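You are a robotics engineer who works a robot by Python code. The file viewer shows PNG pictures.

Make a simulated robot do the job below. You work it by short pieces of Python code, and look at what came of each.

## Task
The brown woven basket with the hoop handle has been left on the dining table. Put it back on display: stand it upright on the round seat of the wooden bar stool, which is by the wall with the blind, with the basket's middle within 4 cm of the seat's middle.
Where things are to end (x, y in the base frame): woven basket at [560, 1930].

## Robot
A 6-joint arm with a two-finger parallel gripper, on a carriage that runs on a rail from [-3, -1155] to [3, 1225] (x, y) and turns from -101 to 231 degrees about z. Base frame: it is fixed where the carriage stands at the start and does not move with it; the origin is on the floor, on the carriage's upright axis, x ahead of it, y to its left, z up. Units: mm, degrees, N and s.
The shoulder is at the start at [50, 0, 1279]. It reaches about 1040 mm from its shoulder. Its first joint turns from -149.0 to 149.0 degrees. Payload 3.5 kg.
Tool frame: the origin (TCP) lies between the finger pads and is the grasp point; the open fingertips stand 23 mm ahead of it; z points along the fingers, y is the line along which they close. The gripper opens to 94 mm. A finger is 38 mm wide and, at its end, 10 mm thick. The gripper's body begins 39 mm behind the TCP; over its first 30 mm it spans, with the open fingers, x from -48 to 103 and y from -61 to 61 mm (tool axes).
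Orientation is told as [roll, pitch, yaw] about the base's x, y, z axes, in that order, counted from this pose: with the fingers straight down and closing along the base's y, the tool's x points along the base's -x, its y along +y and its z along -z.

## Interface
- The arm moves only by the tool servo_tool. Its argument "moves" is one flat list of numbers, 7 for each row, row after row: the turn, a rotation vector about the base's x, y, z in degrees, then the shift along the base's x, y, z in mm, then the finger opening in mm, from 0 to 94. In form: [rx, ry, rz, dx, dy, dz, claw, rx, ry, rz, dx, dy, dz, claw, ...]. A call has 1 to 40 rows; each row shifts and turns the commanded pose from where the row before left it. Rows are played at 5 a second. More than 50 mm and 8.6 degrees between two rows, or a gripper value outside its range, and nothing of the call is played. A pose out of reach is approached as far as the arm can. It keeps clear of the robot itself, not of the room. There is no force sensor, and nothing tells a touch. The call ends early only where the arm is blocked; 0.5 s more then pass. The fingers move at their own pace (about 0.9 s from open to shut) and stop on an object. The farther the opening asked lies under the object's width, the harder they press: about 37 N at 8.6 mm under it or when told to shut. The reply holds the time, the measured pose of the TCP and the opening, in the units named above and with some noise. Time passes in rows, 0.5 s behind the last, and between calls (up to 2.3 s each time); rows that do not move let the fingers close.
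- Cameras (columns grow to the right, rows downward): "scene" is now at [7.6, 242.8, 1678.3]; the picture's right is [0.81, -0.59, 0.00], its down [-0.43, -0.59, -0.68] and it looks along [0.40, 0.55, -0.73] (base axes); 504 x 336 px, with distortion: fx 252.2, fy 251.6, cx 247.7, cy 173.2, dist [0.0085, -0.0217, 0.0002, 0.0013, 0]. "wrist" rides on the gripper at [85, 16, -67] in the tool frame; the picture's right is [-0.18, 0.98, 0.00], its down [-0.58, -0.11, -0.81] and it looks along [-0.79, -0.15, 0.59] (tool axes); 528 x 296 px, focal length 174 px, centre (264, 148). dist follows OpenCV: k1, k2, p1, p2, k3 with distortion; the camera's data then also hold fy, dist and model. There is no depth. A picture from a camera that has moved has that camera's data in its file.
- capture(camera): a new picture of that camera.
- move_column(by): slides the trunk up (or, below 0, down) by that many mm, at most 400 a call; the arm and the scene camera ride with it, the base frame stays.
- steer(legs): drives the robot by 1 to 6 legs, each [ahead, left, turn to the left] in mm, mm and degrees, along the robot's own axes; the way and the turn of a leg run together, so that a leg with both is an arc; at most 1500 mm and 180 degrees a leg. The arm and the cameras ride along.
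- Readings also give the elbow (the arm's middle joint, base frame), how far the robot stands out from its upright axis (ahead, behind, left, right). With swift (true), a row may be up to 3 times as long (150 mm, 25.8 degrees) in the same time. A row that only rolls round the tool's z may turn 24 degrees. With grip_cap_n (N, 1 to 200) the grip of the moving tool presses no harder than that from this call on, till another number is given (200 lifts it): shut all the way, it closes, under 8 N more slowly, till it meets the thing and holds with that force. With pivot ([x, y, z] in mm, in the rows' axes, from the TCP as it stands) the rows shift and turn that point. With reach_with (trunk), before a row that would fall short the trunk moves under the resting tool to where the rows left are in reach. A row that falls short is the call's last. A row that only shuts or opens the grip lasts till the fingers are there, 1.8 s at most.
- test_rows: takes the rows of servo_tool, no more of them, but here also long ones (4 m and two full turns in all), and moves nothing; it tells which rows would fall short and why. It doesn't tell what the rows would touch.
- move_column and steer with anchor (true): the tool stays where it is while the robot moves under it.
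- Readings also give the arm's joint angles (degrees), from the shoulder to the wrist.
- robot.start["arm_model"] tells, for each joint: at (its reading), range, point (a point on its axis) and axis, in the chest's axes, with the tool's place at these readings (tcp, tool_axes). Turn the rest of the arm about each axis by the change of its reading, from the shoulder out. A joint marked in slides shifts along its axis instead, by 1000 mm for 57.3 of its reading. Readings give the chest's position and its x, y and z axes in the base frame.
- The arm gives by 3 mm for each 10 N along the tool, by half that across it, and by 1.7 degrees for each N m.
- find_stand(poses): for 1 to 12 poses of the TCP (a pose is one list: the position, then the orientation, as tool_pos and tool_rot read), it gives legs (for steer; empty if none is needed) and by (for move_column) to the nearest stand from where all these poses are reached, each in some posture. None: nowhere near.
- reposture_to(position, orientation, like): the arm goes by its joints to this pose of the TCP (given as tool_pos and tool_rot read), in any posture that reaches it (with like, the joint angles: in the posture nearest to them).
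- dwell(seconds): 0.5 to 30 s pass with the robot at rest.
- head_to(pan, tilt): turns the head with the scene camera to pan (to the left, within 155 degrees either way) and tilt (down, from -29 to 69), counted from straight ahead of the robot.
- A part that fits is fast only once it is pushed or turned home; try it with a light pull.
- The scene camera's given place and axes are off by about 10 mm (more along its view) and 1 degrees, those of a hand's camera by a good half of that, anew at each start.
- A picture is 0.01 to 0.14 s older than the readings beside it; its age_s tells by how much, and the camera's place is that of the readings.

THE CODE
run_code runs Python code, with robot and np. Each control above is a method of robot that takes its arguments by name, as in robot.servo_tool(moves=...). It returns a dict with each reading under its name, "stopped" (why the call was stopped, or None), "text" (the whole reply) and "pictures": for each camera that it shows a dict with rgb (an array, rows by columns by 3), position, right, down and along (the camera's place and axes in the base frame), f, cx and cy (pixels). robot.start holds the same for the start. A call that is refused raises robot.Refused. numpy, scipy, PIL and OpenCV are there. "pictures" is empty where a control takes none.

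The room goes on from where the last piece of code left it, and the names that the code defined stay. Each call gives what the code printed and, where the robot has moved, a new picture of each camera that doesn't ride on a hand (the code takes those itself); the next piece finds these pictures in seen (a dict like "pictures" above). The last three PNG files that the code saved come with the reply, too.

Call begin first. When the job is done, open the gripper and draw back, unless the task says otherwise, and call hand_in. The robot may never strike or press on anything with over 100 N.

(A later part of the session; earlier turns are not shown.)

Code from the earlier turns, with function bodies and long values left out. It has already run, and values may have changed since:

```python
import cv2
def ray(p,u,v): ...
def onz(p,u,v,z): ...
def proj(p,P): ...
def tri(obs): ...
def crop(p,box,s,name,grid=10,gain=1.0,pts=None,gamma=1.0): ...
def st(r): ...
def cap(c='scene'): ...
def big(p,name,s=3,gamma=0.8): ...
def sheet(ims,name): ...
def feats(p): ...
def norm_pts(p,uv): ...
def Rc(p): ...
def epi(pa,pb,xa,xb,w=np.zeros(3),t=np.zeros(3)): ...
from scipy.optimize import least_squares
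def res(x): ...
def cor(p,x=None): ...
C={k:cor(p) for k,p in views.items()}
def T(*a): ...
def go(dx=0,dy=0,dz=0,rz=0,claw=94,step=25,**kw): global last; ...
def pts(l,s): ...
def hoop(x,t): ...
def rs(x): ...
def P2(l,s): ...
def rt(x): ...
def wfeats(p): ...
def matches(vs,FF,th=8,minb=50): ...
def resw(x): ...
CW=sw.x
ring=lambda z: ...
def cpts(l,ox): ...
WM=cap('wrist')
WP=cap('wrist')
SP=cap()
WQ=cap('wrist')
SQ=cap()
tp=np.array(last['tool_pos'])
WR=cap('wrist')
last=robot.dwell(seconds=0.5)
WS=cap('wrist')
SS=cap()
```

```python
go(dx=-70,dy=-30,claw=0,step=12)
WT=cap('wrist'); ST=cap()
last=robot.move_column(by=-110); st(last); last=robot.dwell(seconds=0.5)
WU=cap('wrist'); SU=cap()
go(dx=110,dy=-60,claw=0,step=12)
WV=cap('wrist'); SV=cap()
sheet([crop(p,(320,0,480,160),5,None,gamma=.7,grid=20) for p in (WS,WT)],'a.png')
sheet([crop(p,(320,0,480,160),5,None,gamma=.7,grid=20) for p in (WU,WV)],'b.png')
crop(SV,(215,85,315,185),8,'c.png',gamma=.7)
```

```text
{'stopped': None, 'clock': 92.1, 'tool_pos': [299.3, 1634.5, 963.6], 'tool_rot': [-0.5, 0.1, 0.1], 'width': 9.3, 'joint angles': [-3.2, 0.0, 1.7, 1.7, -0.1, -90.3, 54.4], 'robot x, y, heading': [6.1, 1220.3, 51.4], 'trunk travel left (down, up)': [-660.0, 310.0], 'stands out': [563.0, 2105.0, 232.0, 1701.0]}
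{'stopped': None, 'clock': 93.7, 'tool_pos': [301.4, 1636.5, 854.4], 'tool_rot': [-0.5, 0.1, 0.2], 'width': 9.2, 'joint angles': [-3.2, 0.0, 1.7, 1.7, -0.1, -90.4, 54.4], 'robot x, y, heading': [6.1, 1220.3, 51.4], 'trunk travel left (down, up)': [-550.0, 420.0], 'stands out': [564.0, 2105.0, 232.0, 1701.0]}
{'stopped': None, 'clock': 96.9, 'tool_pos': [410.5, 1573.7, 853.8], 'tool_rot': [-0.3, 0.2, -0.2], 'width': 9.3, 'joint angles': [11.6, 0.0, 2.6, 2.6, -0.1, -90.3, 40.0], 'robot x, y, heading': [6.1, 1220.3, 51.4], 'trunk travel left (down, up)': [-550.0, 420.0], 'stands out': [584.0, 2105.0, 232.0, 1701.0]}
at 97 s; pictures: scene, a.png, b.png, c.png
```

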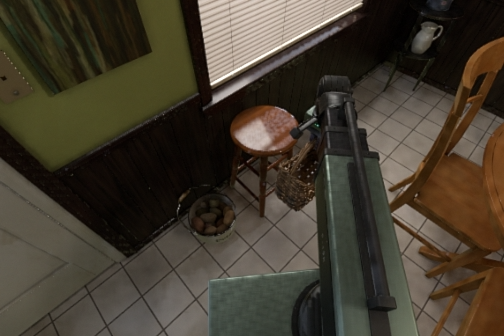

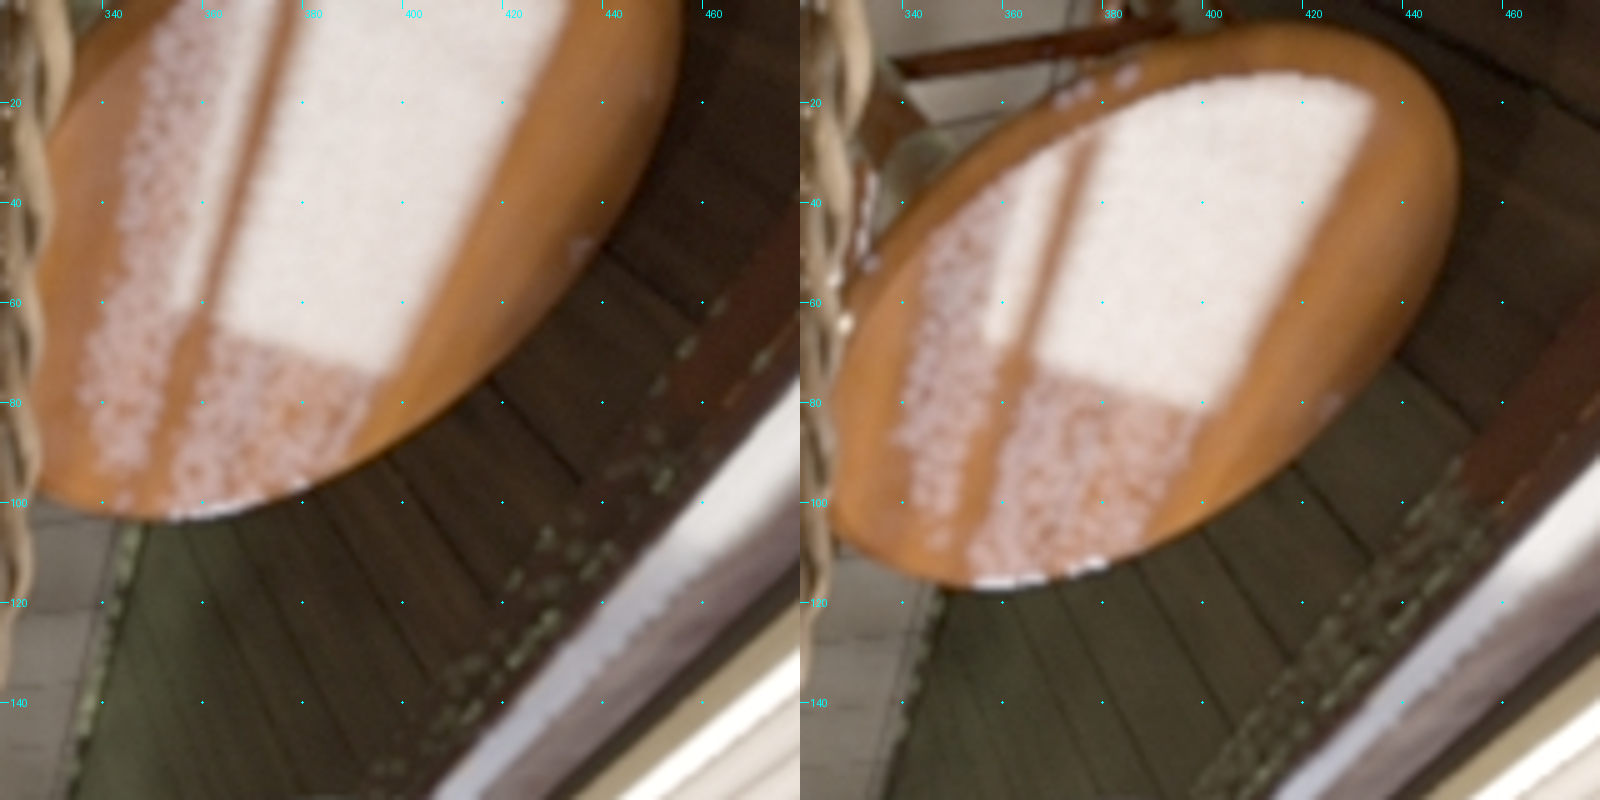

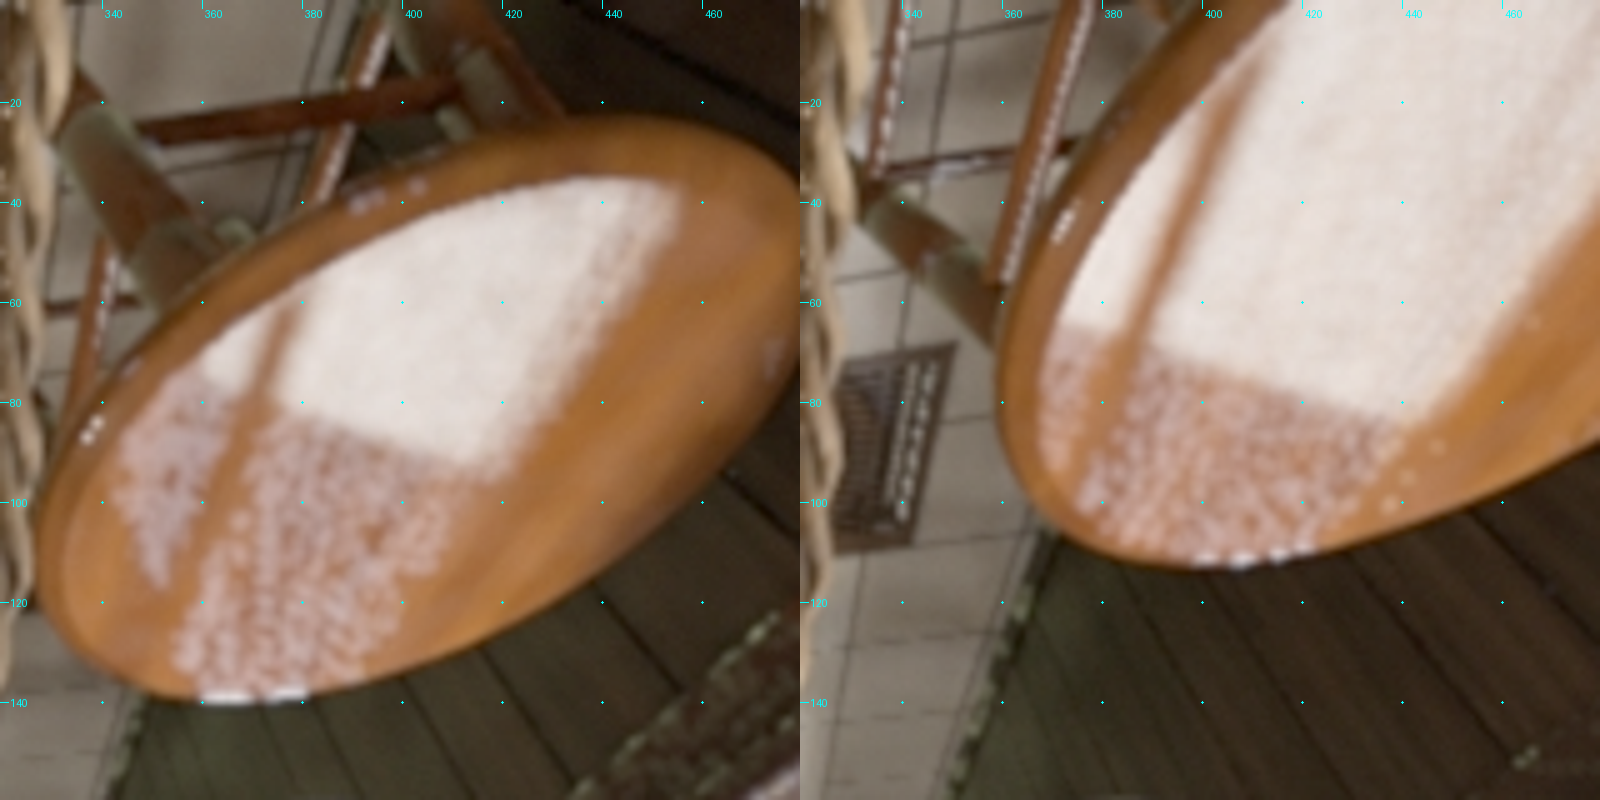

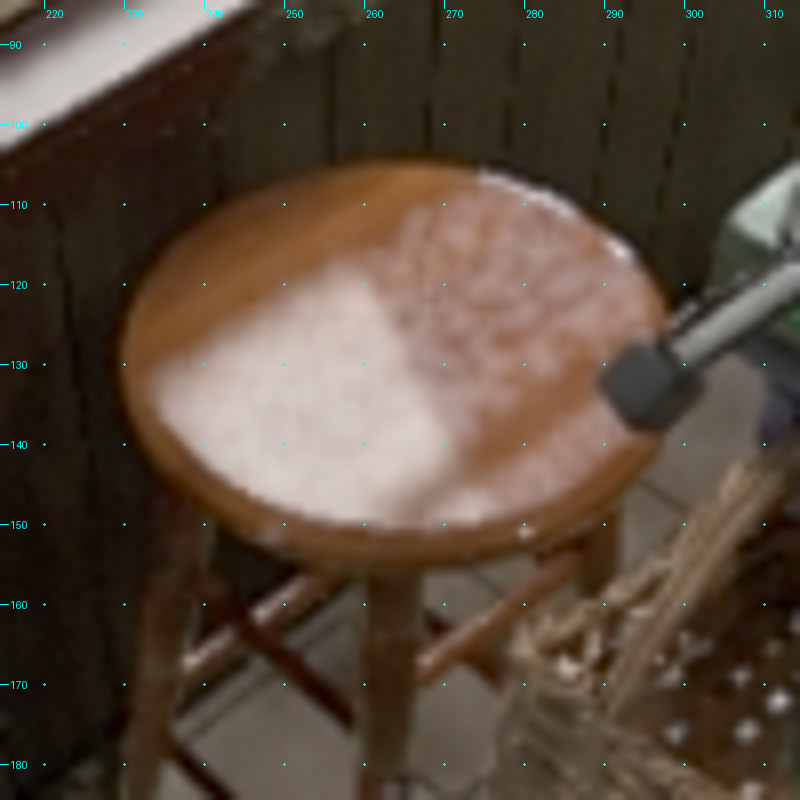

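```python
def cp(l,ox,x0,y0,s): return [(x0+(u-ox+.5)/s-.5,y0+(v+.5)/s-.5) for u,v in l]
# (view, near-edge points, far-edge points)
wob=[(WS,[],cp([(200,518),(310,490),(450,405),(560,305),(630,190)],0,320,0,5)),
     (WT,cp([(935,235),(1000,180),(1100,122),(1200,84),(1280,73),(1345,82)],800,320,0,5),cp([(1000,588),(1100,567),(1200,528),(1300,455),(1390,350)],800,320,0,5)),
     (WU,cp([(125,435),(205,347),(320,270),(450,207),(560,180),(650,180)],0,320,0,5),cp([(240,702),(370,680),(500,632),(620,560),(730,460)],0,320,0,5)),
     (WV,cp([(1040,390),(1065,300),(1120,195),(1200,90),(1280,12)],800,320,0,5),cp([(1240,567),(1330,552),(1450,512),(1580,452)],800,320,0,5)),
     (WR,[],pts([(690,115),(730,92),(765,50)],2))]
sob=[(cor(SV),cp([(158,410),(220,472),(300,510),(400,526),(490,517),(570,487)],0,215,85,8),cp([(180,240),(280,182),(400,158),(500,175),(600,225)],0,215,85,8)),
     (C['S4'],cp([(690,425),(760,433),(870,395),(960,330),(1030,240),(1048,160)],520,0,165,8),cp([(680,200),(760,128),(860,77),(950,64)],520,0,165,8)),
     (C['S0'],cp([(90,210),(150,247),(220,255),(300,237),(365,195)],0,150,95,8),cp([(120,120),(200,82),(290,72)],0,150,95,8)),
     (C['S6'],cp([(105,455),(160,510),(250,530),(370,505),(460,440)],0,100,195,8),cp([(120,235),(220,135),(340,85)],0,100,195,8))]
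def fitseat(ob):
    def f(x):
        o=[]
        for p,n,fa in ob:
            for l,R,dz in ((n,x[3],0),(fa,x[3]+8,-2)):
                c=np.linspace(0,2*np.pi,2000);q=proj(p,np.c_[x[0]+R*np.cos(c),x[1]+R*np.sin(c),np.full(2000,x[2]+dz)])
                for u in l:
                    i=min(np.linalg.norm(q-u,axis=1).argmin(),1998);tv=q[i+1]-q[i];tv/=np.linalg.norm(tv)
                    o.append(tv[0]*(u[1]-q[i,1])-tv[1]*(u[0]-q[i,0]))
        return np.array(o)
    s=least_squares(f,[560,1930,555,145],diff_step=1e-4);return s.x,np.std(s.fun)
print('wrist',fitseat(wob));print('wrist cal',fitseat([(cor(p,CW),a,b) for p,a,b in wob]));print('scene',fitseat(sob))
```

```text
wrist (array([ 566.1, 1931.8,  550.9,  154.2]), np.float64(0.5981786702922575))
wrist cal (array([ 567.4, 1935.2,  551.4,  154.8]), np.float64(0.5813710639774257))
scene (array([ 567.1, 1926.2,  565.4,  151.7]), np.float64(0.43653734290712615))
at 97 s; pictures: none, as the robot has not moved
```

```python
last=robot.move_column(by=50); st(last)
tp=np.array(last['tool_pos'])
print(robot.test_rows(moves=[0,0,0,563-tp[0],1929-tp[1],0,0])['text'])
go(dx=563-tp[0],dy=1929-tp[1],claw=0,step=14)
WW=cap('wrist'); SW=cap()
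big(WW,'a.png',2); crop(SW,(200,40,340,200),6,'b.png',gamma=.7)
```

```text
{'stopped': None, 'clock': 98.0, 'tool_pos': [411.1, 1576.0, 903.7], 'tool_rot': [-0.3, 0.2, -0.2], 'width': 9.3, 'joint angles': [11.6, 0.0, 2.6, 2.6, -0.1, -90.3, 40.0], 'robot x, y, heading': [6.1, 1220.3, 51.4], 'trunk travel left (down, up)': [-600.0, 370.0], 'stands out': [585.0, 2105.0, 232.0, 1701.0]}
every row is in reach
{'stopped': None, 'clock': 104.0, 'tool_pos': [562.3, 1930.0, 902.3], 'tool_rot': [-0.3, 0.2, -0.2], 'width': 9.3, 'joint angles': [-0.2, 0.0, 13.0, 13.0, -0.1, -90.4, 51.9], 'robot x, y, heading': [6.1, 1220.3, 51.4], 'trunk travel left (down, up)': [-600.0, 370.0], 'stands out': [956.0, 2105.0, 232.0, 1701.0]}
at 104 s; pictures: scene, a.png, b.png
```

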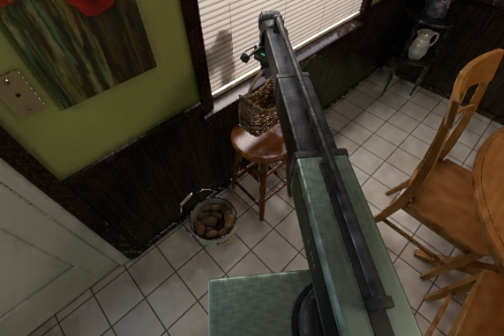

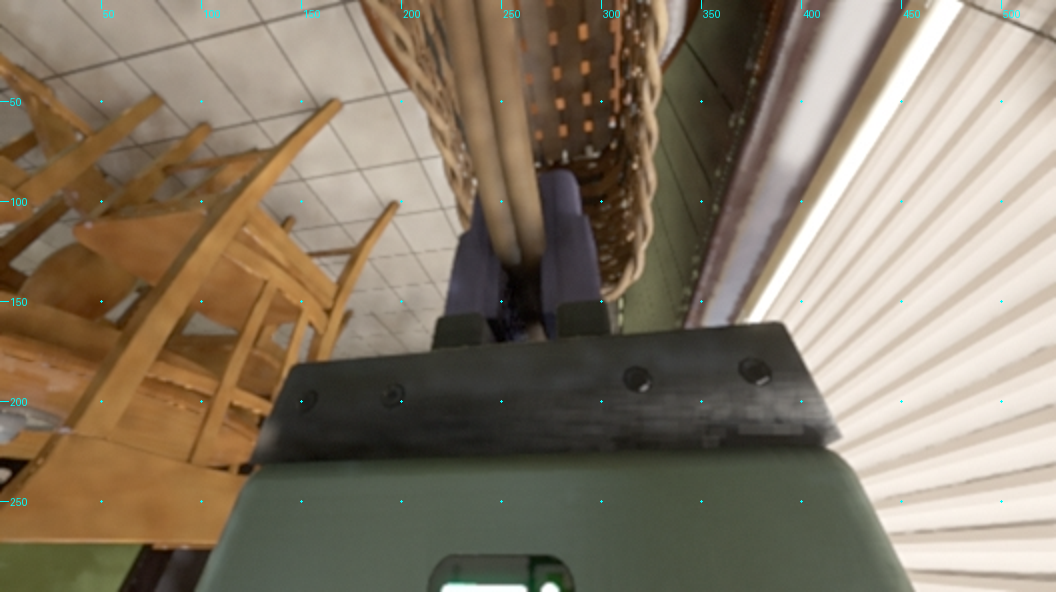

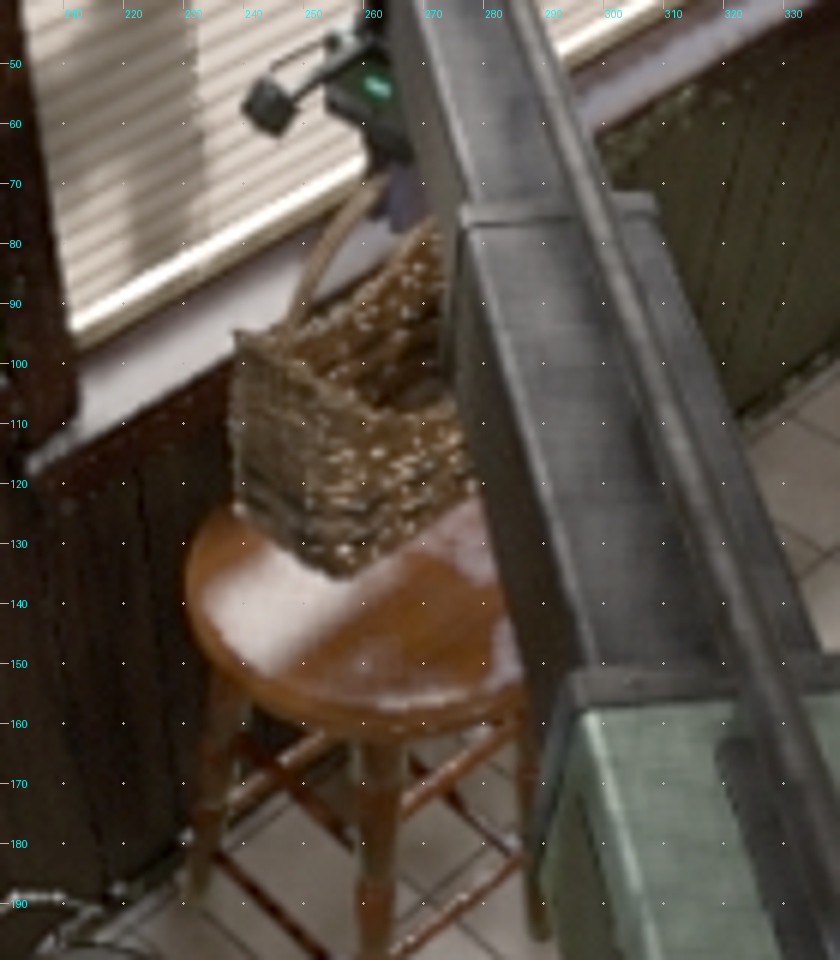

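```python
last=robot.move_column(by=-50); st(last)
last=robot.move_column(by=-26); st(last)
def avg(n=4):
    global last
    a=[]
    for i in range(n):
        last=robot.dwell(seconds=0.5); a.append(list(last['tool_pos'])+[last['chest position'][2]])
    a=np.mean(a,0); print('tool',a[:3],'chest',round(a[3],1),'diff',round(a[3]-a[2],1),last['tool_rot'],last['width']); return a
avg()
D=[(cap('wrist'),cap())]
sheet([crop(p,(160,0,380,150),3,None,gamma=.8,grid=20) for p in (WM,D[0][0])],'a.png'); crop(D[0][1],(210,40,320,170),7,'b.png',gamma=.7)
```

```text
{'stopped': None, 'clock': 104.9, 'tool_pos': [562.0, 1928.8, 853.1], 'tool_rot': [-0.3, 0.3, -0.2], 'width': 9.2, 'joint angles': [-0.2, 0.0, 12.9, 12.9, -0.1, -90.4, 51.9], 'robot x, y, heading': [6.1, 1220.3, 51.4], 'trunk travel left (down, up)': [-550.0, 420.0], 'stands out': [956.0, 2105.0, 232.0, 1701.0]}
{'stopped': None, 'clock': 105.9, 'tool_pos': [561.7, 1929.0, 826.2], 'tool_rot': [-0.3, 0.3, -0.2], 'width': 9.2, 'joint angles': [-0.2, 0.0, 12.9, 12.9, -0.1, -90.4, 51.9], 'robot x, y, heading': [6.1, 1220.3, 51.4], 'trunk travel left (down, up)': [-524.0, 446.0], 'stands out': [956.0, 2105.0, 232.0, 1701.0]}
tool [ 561.7 1928.8  826.4] chest 999.2 diff 172.8 [-0.3, 0.3, -0.2] 9.3
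at 108 s; pictures: scene, a.png, b.png
```

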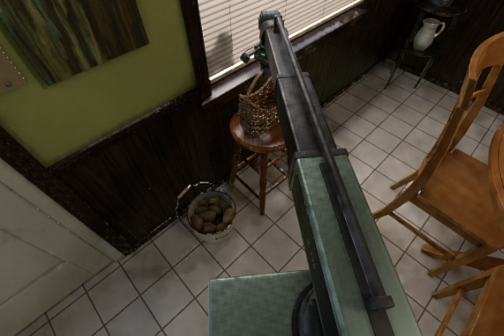

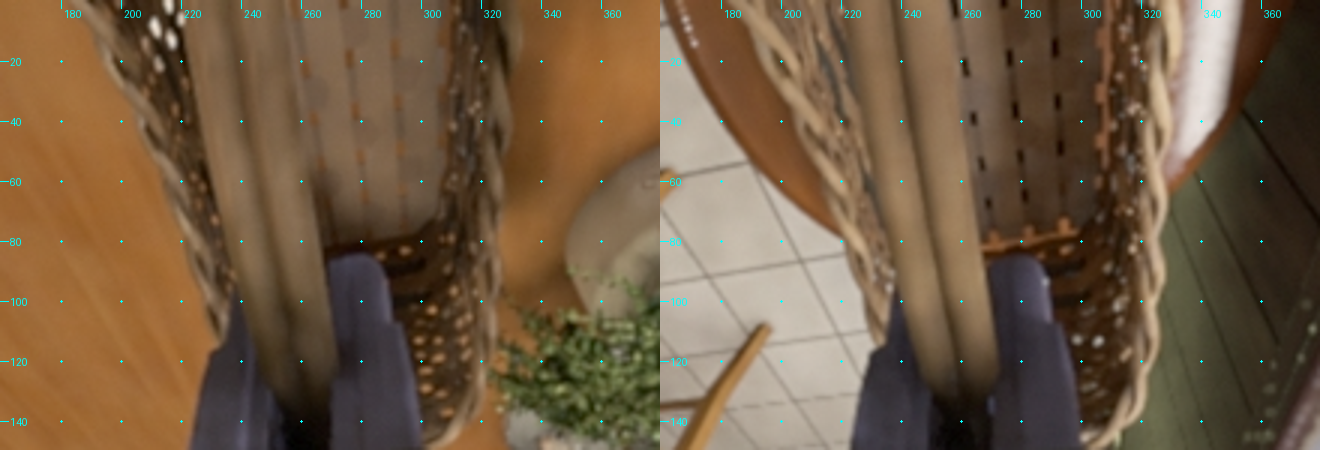

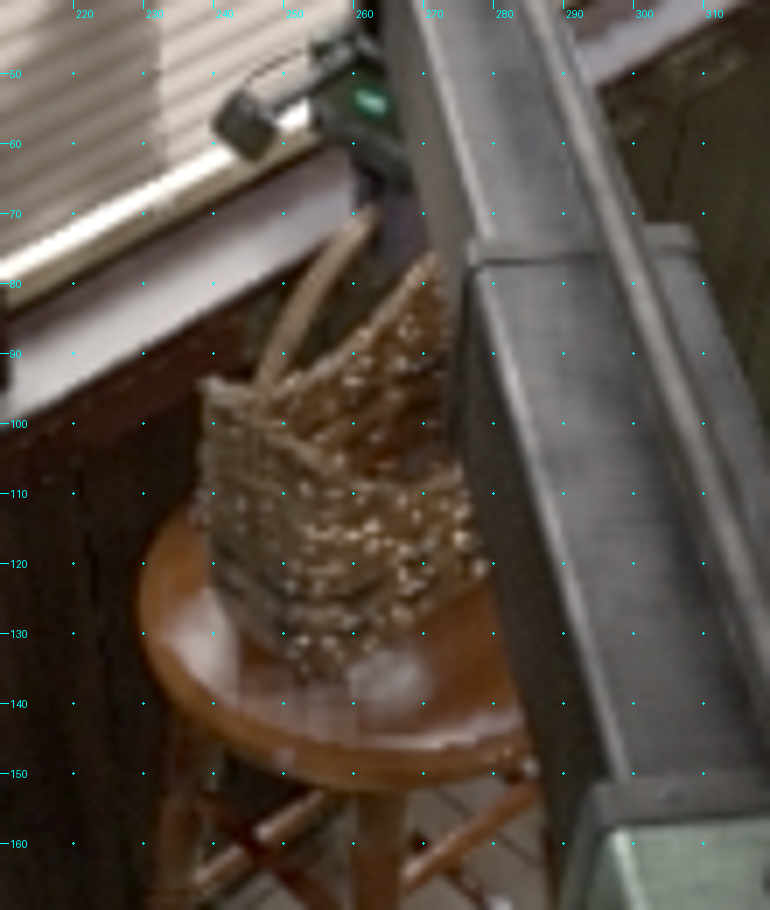

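```python
for i in range(4):
    last=robot.move_column(by=-4); a=avg(3); D.append((cap('wrist'),cap()))
    if a[3]-a[2]<171.3: break
sheet([crop(d[0],(245,0,335,110),4,None,gamma=.8,grid=20) for d in D[-4:]],'a.png')
sheet([crop(d[1],(225,85,290,160),6,None,gamma=.7) for d in D[-4:]],'b.png')
```

```text
tool [ 561.2 1929.3  824. ] chest 995.2 diff 171.2 [-0.3, 0.3, -0.2] 9.3
at 110 s; pictures: scene, a.png, b.png
```

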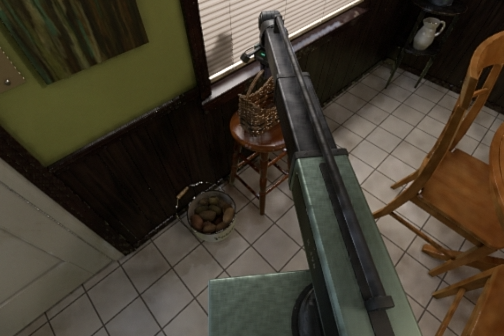

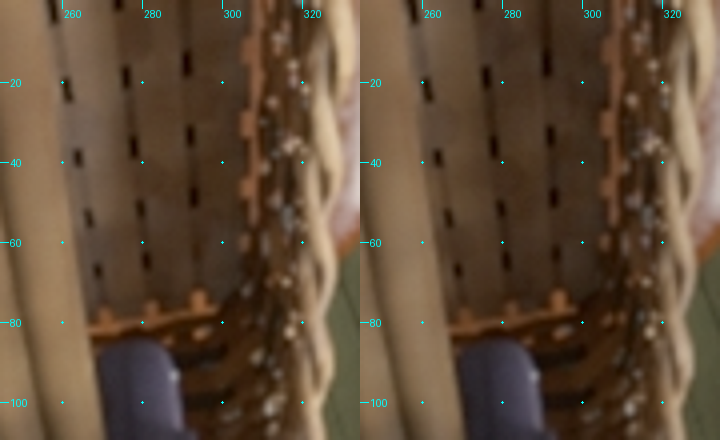

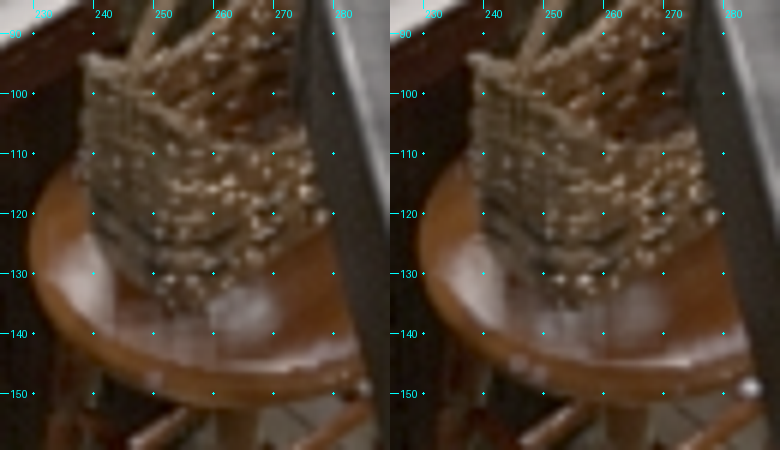

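```python
def flow(pa,pb,box):
    x0,y0,x1,y1=box
    g=lambda p:cv2.GaussianBlur(cv2.cvtColor(p['rgb'],cv2.COLOR_RGB2GRAY).astype(np.float32),(0,0),.8)[y0:y1,x0:x1]
    W=np.eye(2,3,dtype=np.float32)
    try:
        c,W=cv2.findTransformECC(g(pa),g(pb),W,cv2.MOTION_TRANSLATION,(3,100,1e-6),None,1)
        return np.round(W[:,2].astype(float),2).tolist()
    except Exception as e: return None
def report():
    for i in range(1,len(D)):
        print(i,'world',flow(D[i-1][0],D[i][0],(375,0,470,70)),'seat rim',flow(D[i-1][0],D[i][0],(160,0,186,40)),'basket',flow(D[i-1][0],D[i][0],(296,60,324,140)),'scene basket',flow(D[i-1][1],D[i][1],(241,100,270,128)))
for i in range(2):
    last=robot.move_column(by=-4); a=avg(3); D.append((cap('wrist'),cap()))
    if a[3]-a[2]<170: break
report()
sheet([crop(d[0],(245,0,335,110),4,None,gamma=.8,grid=20) for d in D[-4:]],'a.png')
sheet([crop(d[1],(225,85,290,160),6,None,gamma=.7) for d in D[-4:]],'b.png')
```

```text
tool [ 562.7 1929.1  819.6] chest 991.5 diff 171.9 [-0.3, 0.3, -0.2] 9.3
tool [ 561.8 1928.4  814.7] chest 988.2 diff 173.5 [-0.3, 0.3, -0.2] 9.3
1 world [2.43, -0.13] seat rim [-0.88, 0.52] basket [0.01, -0.04] scene basket [0.11, -0.03]
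2 world [1.78, 1.23] seat rim [-0.69, 1.01] basket [-0.02, 0.05] scene basket [0.14, -0.02]
3 world [2.51, 1.23] seat rim [-0.98, 0.99] basket [0.04, -0.13] scene basket [-0.04, -0.04]
at 115 s; pictures: scene, a.png, b.png
```

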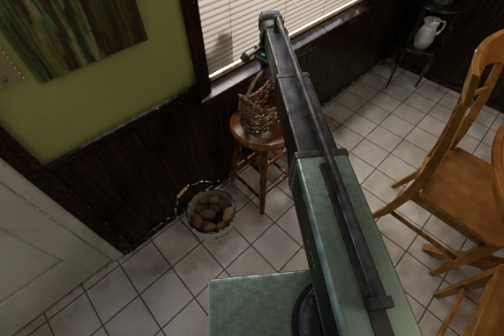

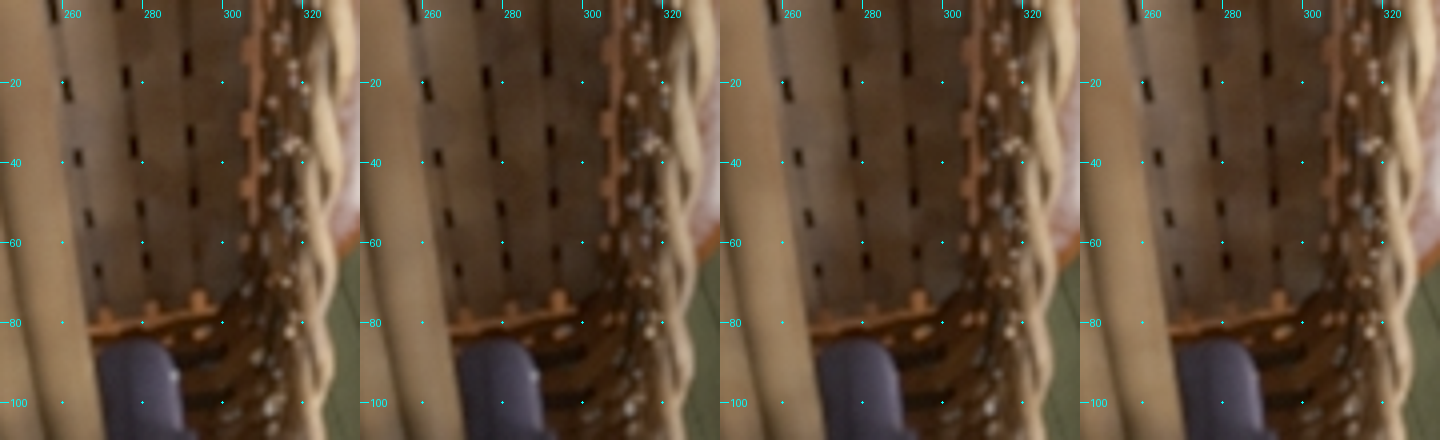

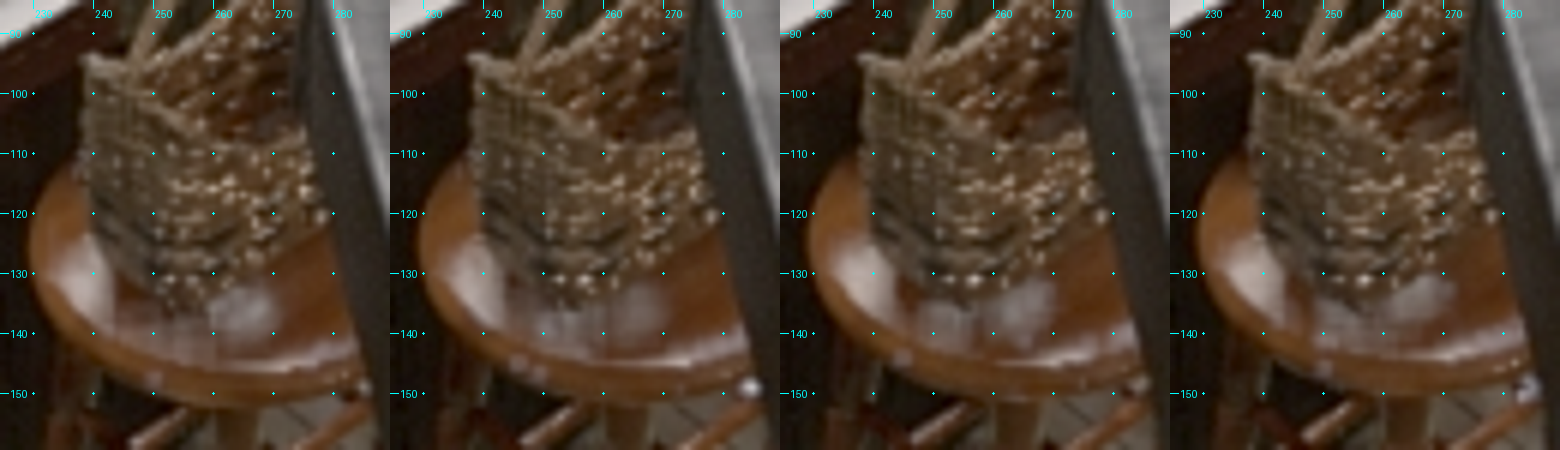

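```python
for i in range(4):
    last=robot.move_column(by=-3); a=avg(3); D.append((cap('wrist'),cap()))
    fw=flow(D[-2][0],D[-1][0],(375,0,470,70)); fb=flow(D[-2][0],D[-1][0],(296,60,324,140))
    if fw is None or fw[0]<0.9 or np.linalg.norm(fb)>0.5 or a[3]-a[2]<170: break
report()
sheet([crop(d[0],(245,0,335,110),4,None,gamma=.8,grid=20) for d in D[-4:]],'a.png')
sheet([crop(d[1],(225,85,290,160),6,None,gamma=.7) for d in D[-4:]],'b.png')
```

```text
tool [ 562.5 1930.1  812.7] chest 984.7 diff 172.0 [-0.3, 0.3, -0.2] 9.3
1 world [2.43, -0.13] seat rim [-0.88, 0.52] basket [0.01, -0.04] scene basket [0.11, -0.03]
2 world [1.78, 1.23] seat rim [-0.69, 1.01] basket [-0.02, 0.05] scene basket [0.14, -0.02]
3 world [2.51, 1.23] seat rim [-0.98, 0.99] basket [0.04, -0.13] scene basket [-0.04, -0.04]
4 world [0.35, 1.8] seat rim [-1.09, -0.8] basket [-0.06, -0.03] scene basket [0.02, 0.02]
at 117 s; pictures: scene, a.png, b.png
```

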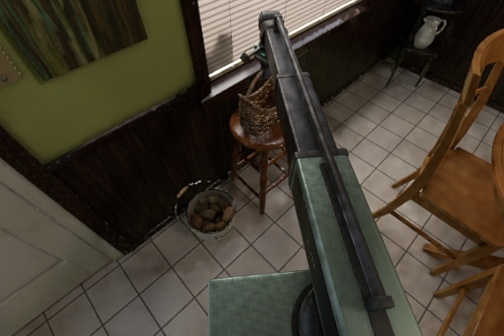

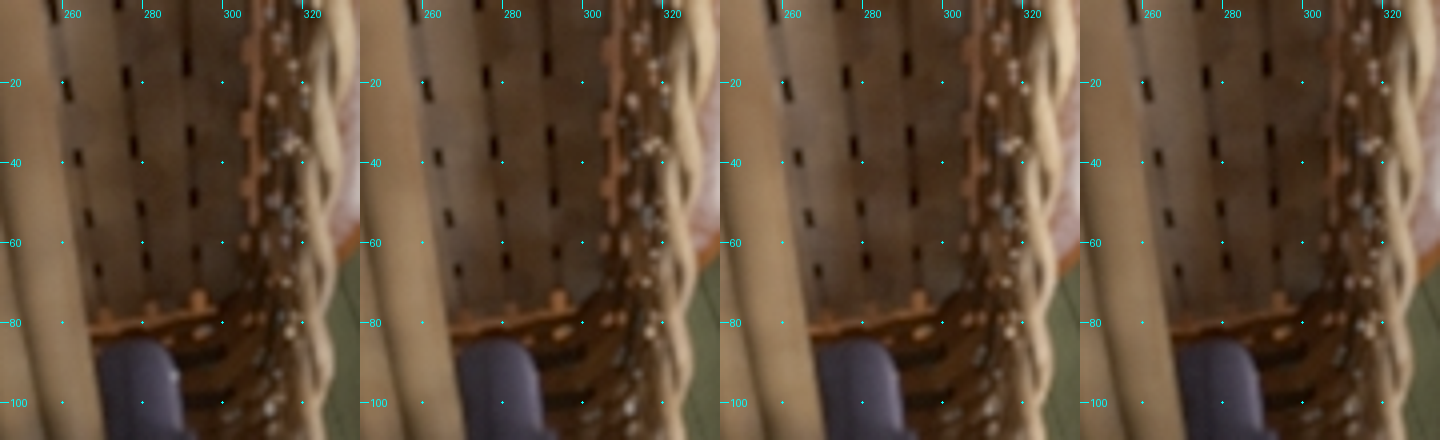

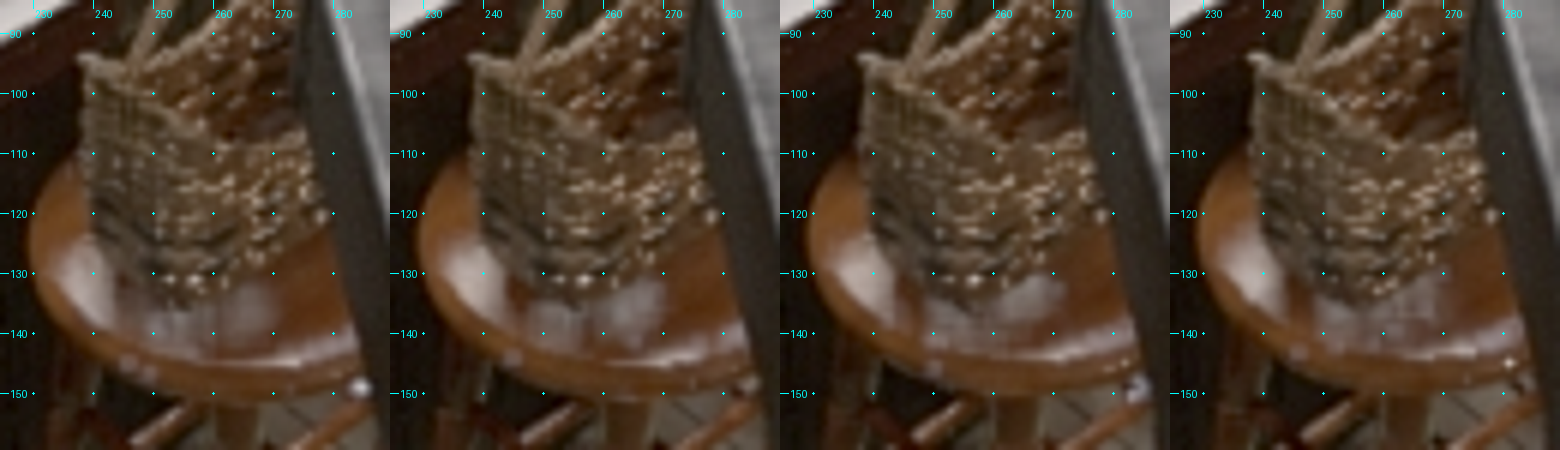

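```python
ref=D[-1]
for i in range(3):
    last=robot.move_column(by=-3); a=avg(3); D.append((cap('wrist'),cap()))
    fs=flow(ref[1],D[-1][1],(241,100,270,128)); fb=flow(ref[0],D[-1][0],(296,60,324,140)); fw=flow(D[-2][0],D[-1][0],(375,0,470,70))
    print('scene basket',fs,'wrist basket',fb,'world',round(fw[0]*.87+fw[1]*.49,2))
    if fs[1]<-0.22 or np.linalg.norm(fb)>0.5 or a[3]-a[2]<170: break
sheet([crop(d[0],(245,0,335,110),4,None,gamma=.8,grid=20) for d in D[-4:]],'a.png')
sheet([crop(d[1],(225,85,290,160),6,None,gamma=.7) for d in D[-4:]],'b.png')
```

```text
tool [ 561.5 1928.9  809.2] chest 980.9 diff 171.7 [-0.3, 0.3, -0.2] 9.3
scene basket [-0.74, 0.18] wrist basket [0.01, 0.01] world 2.81
tool [ 561.1 1928.8  807.7] chest 979.4 diff 171.7 [-0.4, 0.2, 0.0] 9.2
scene basket [-0.23, 0.05] wrist basket [-0.01, -0.05] world 1.54
tool [ 561.8 1927.9  804.3] chest 976.3 diff 172.0 [-0.3, -0.1, -0.2] 9.1
scene basket [-0.39, -0.39] wrist basket [-0.12, 0.22] world 0.4
at 123 s; pictures: scene, a.png, b.png
```

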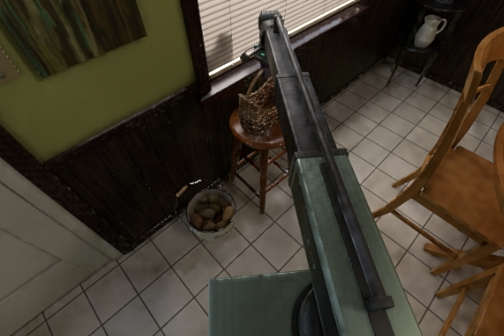

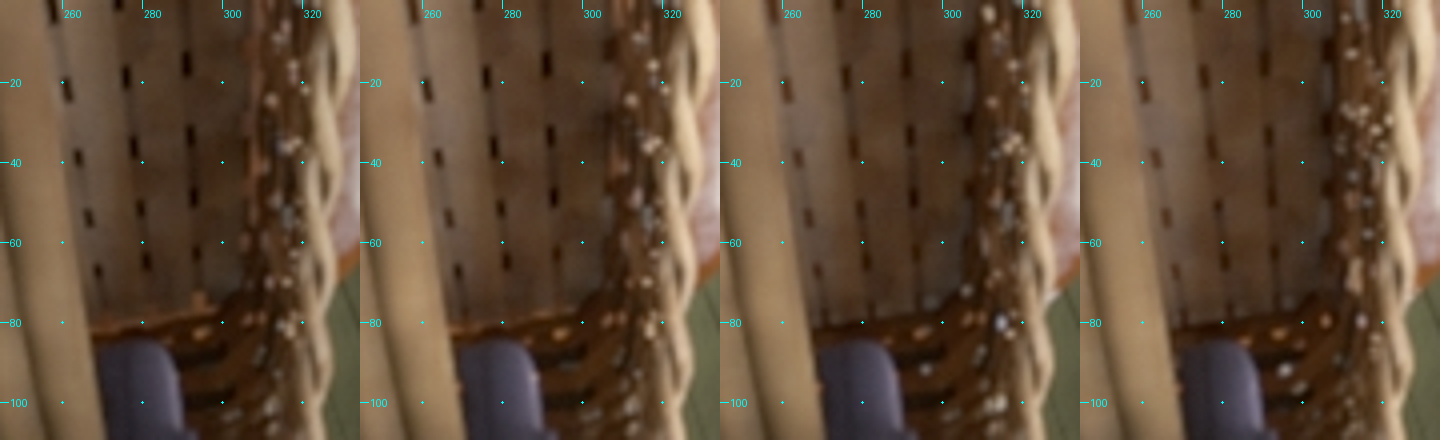

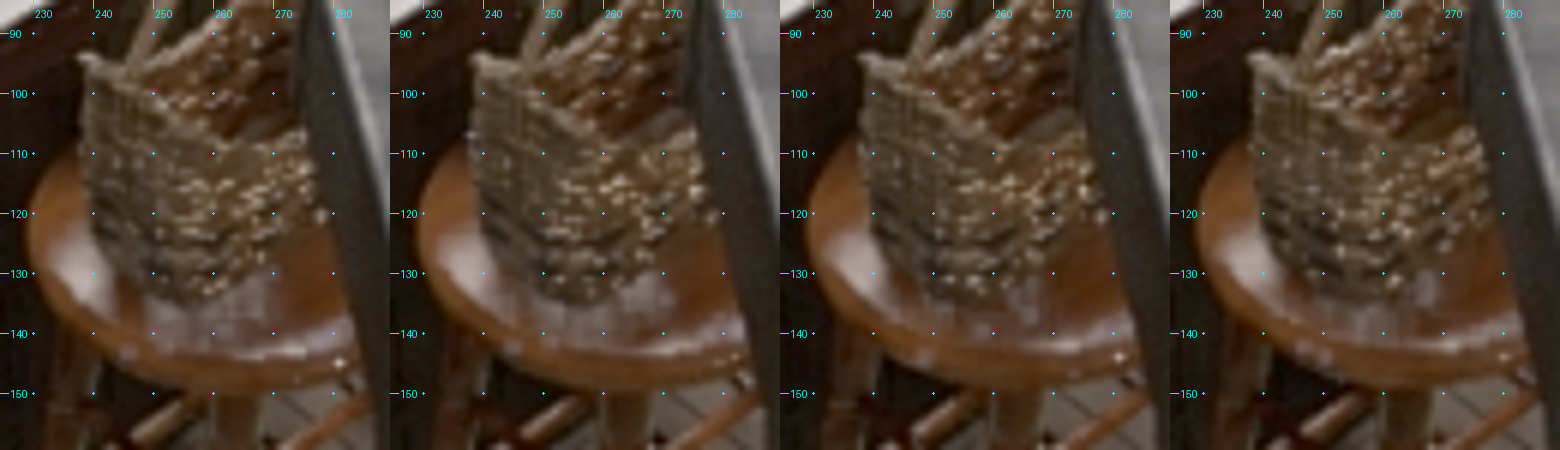

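```python
rows=[]
for c in (4,8,12,16,20,26,34,44,56,70,82,94,94): rows+=[0,0,0,0,0,0,c]
last=robot.servo_tool(moves=rows); st(last)
last=robot.dwell(seconds=1)
WX=cap('wrist'); SX=cap()
big(WX,'a.png',2); crop(SX,(210,40,320,170),7,'b.png',gamma=.7)
```

```text
{'stopped': None, 'clock': 127.1, 'tool_pos': [561.9, 1929.3, 803.1], 'tool_rot': [0.0, 0.2, 0.0], 'width': 93.5, 'joint angles': [-0.1, 0.0, 12.9, 12.9, 0.1, -90.1, 51.8], 'robot x, y, heading': [6.1, 1220.3, 51.4], 'trunk travel left (down, up)': [-500.0, 470.0], 'stands out': [960.0, 2105.0, 232.0, 1701.0]}
at 128 s; pictures: scene, a.png, b.png
```

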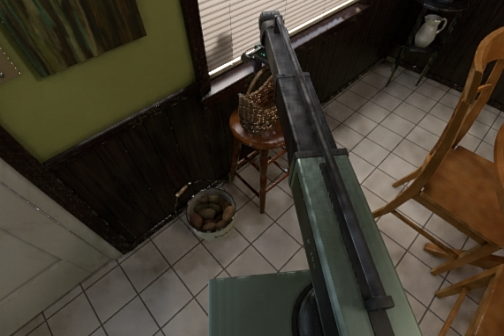

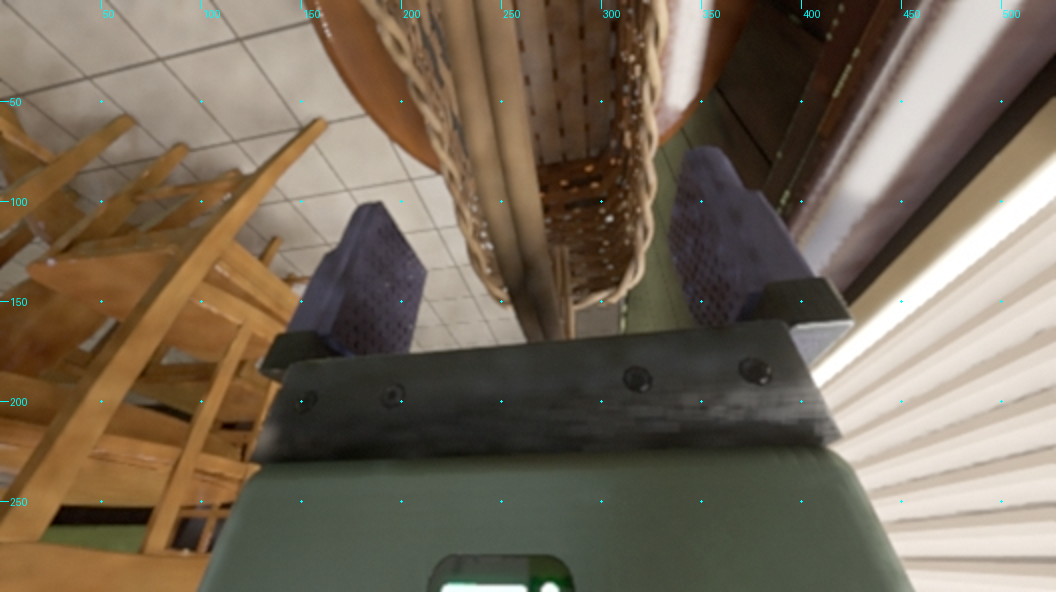

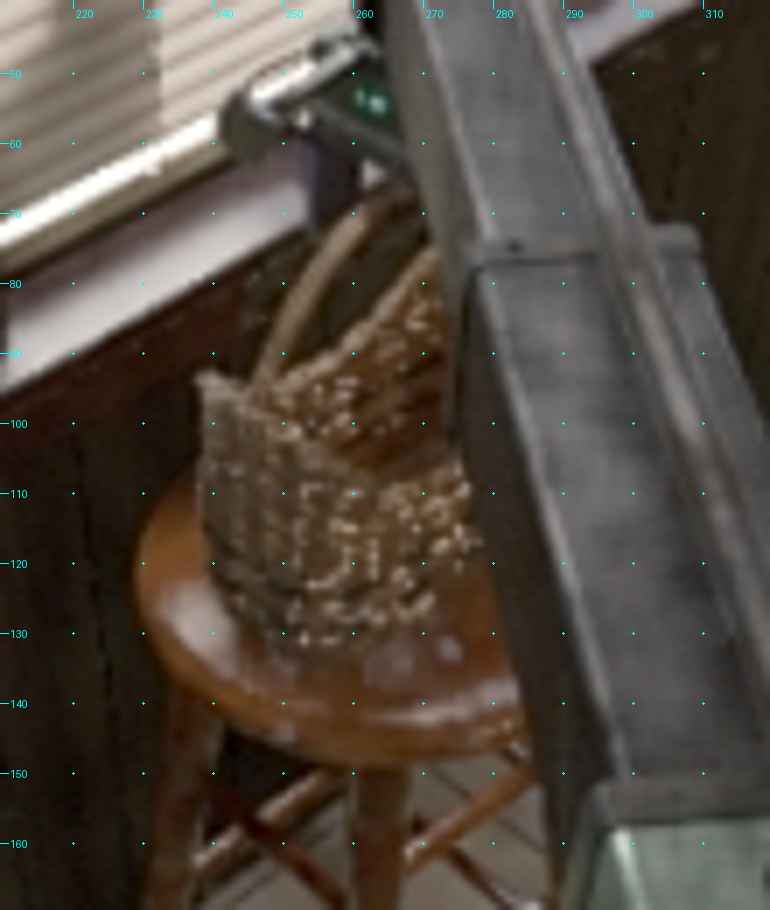

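```python
last=robot.move_column(by=70); st(last)
last=robot.move_column(by=110); st(last)
go(dx=-210,dy=0); WY=cap('wrist')
go(dx=60,dy=-340); last=robot.dwell(seconds=2); WZ=cap('wrist'); SZ=cap()
cc=np.linspace(0,2*np.pi,36)
seat=lambda x,y,z,R:np.c_[x+R*np.cos(cc),y+R*np.sin(cc),np.full(36,z)]
crop(WY,(170,0,390,150),6,'a.png',gamma=.7,pts=proj(WY,seat(566,1932,551,154)))
crop(SZ,(215,70,315,180),9,'b.png',gamma=.7,pts=proj(cor(SZ),seat(567,1926,565,152)))
big(WZ,'c.png',2)
```

```text
{'stopped': None, 'clock': 129.4, 'tool_pos': [562.3, 1928.2, 873.0], 'tool_rot': [0.0, 0.2, 0.0], 'width': 93.5, 'joint angles': [-0.1, 0.0, 12.9, 12.9, 0.1, -90.1, 51.8], 'robot x, y, heading': [6.1, 1220.3, 51.4], 'trunk travel left (down, up)': [-570.0, 400.0], 'stands out': [961.0, 2105.0, 232.0, 1701.0]}
{'stopped': None, 'clock': 131.0, 'tool_pos': [561.7, 1928.7, 984.1], 'tool_rot': [0.0, 0.2, 0.0], 'width': 93.5, 'joint angles': [-0.2, 0.0, 12.9, 12.9, 0.1, -90.1, 51.8], 'robot x, y, heading': [6.1, 1220.3, 51.4], 'trunk travel left (down, up)': [-680.0, 290.0], 'stands out': [960.0, 2105.0, 232.0, 1701.0]}
{'stopped': None, 'clock': 133.3, 'tool_pos': [350.5, 1926.2, 983.8], 'tool_rot': [0.0, 0.1, 0.0], 'width': 93.5, 'joint angles': [-13.1, 0.0, 9.7, 9.7, 0.1, -90.1, 64.7], 'robot x, y, heading': [6.1, 1220.3, 51.4], 'trunk travel left (down, up)': [-680.0, 290.0], 'stands out': [828.0, 2105.0, 274.0, 1701.0]}
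{'stopped': None, 'clock': 136.5, 'tool_pos': [411.3, 1588.3, 983.2], 'tool_rot': [0.1, 0.2, 0.0], 'width': 93.5, 'joint angles': [10.6, 0.0, 2.8, 2.8, 0.2, -90.1, 41.0], 'robot x, y, heading': [6.1, 1220.3, 51.4], 'trunk travel left (down, up)': [-680.0, 290.0], 'stands out': [601.0, 2105.0, 232.0, 1701.0]}
at 138 s; pictures: scene, a.png, b.png, c.png
```

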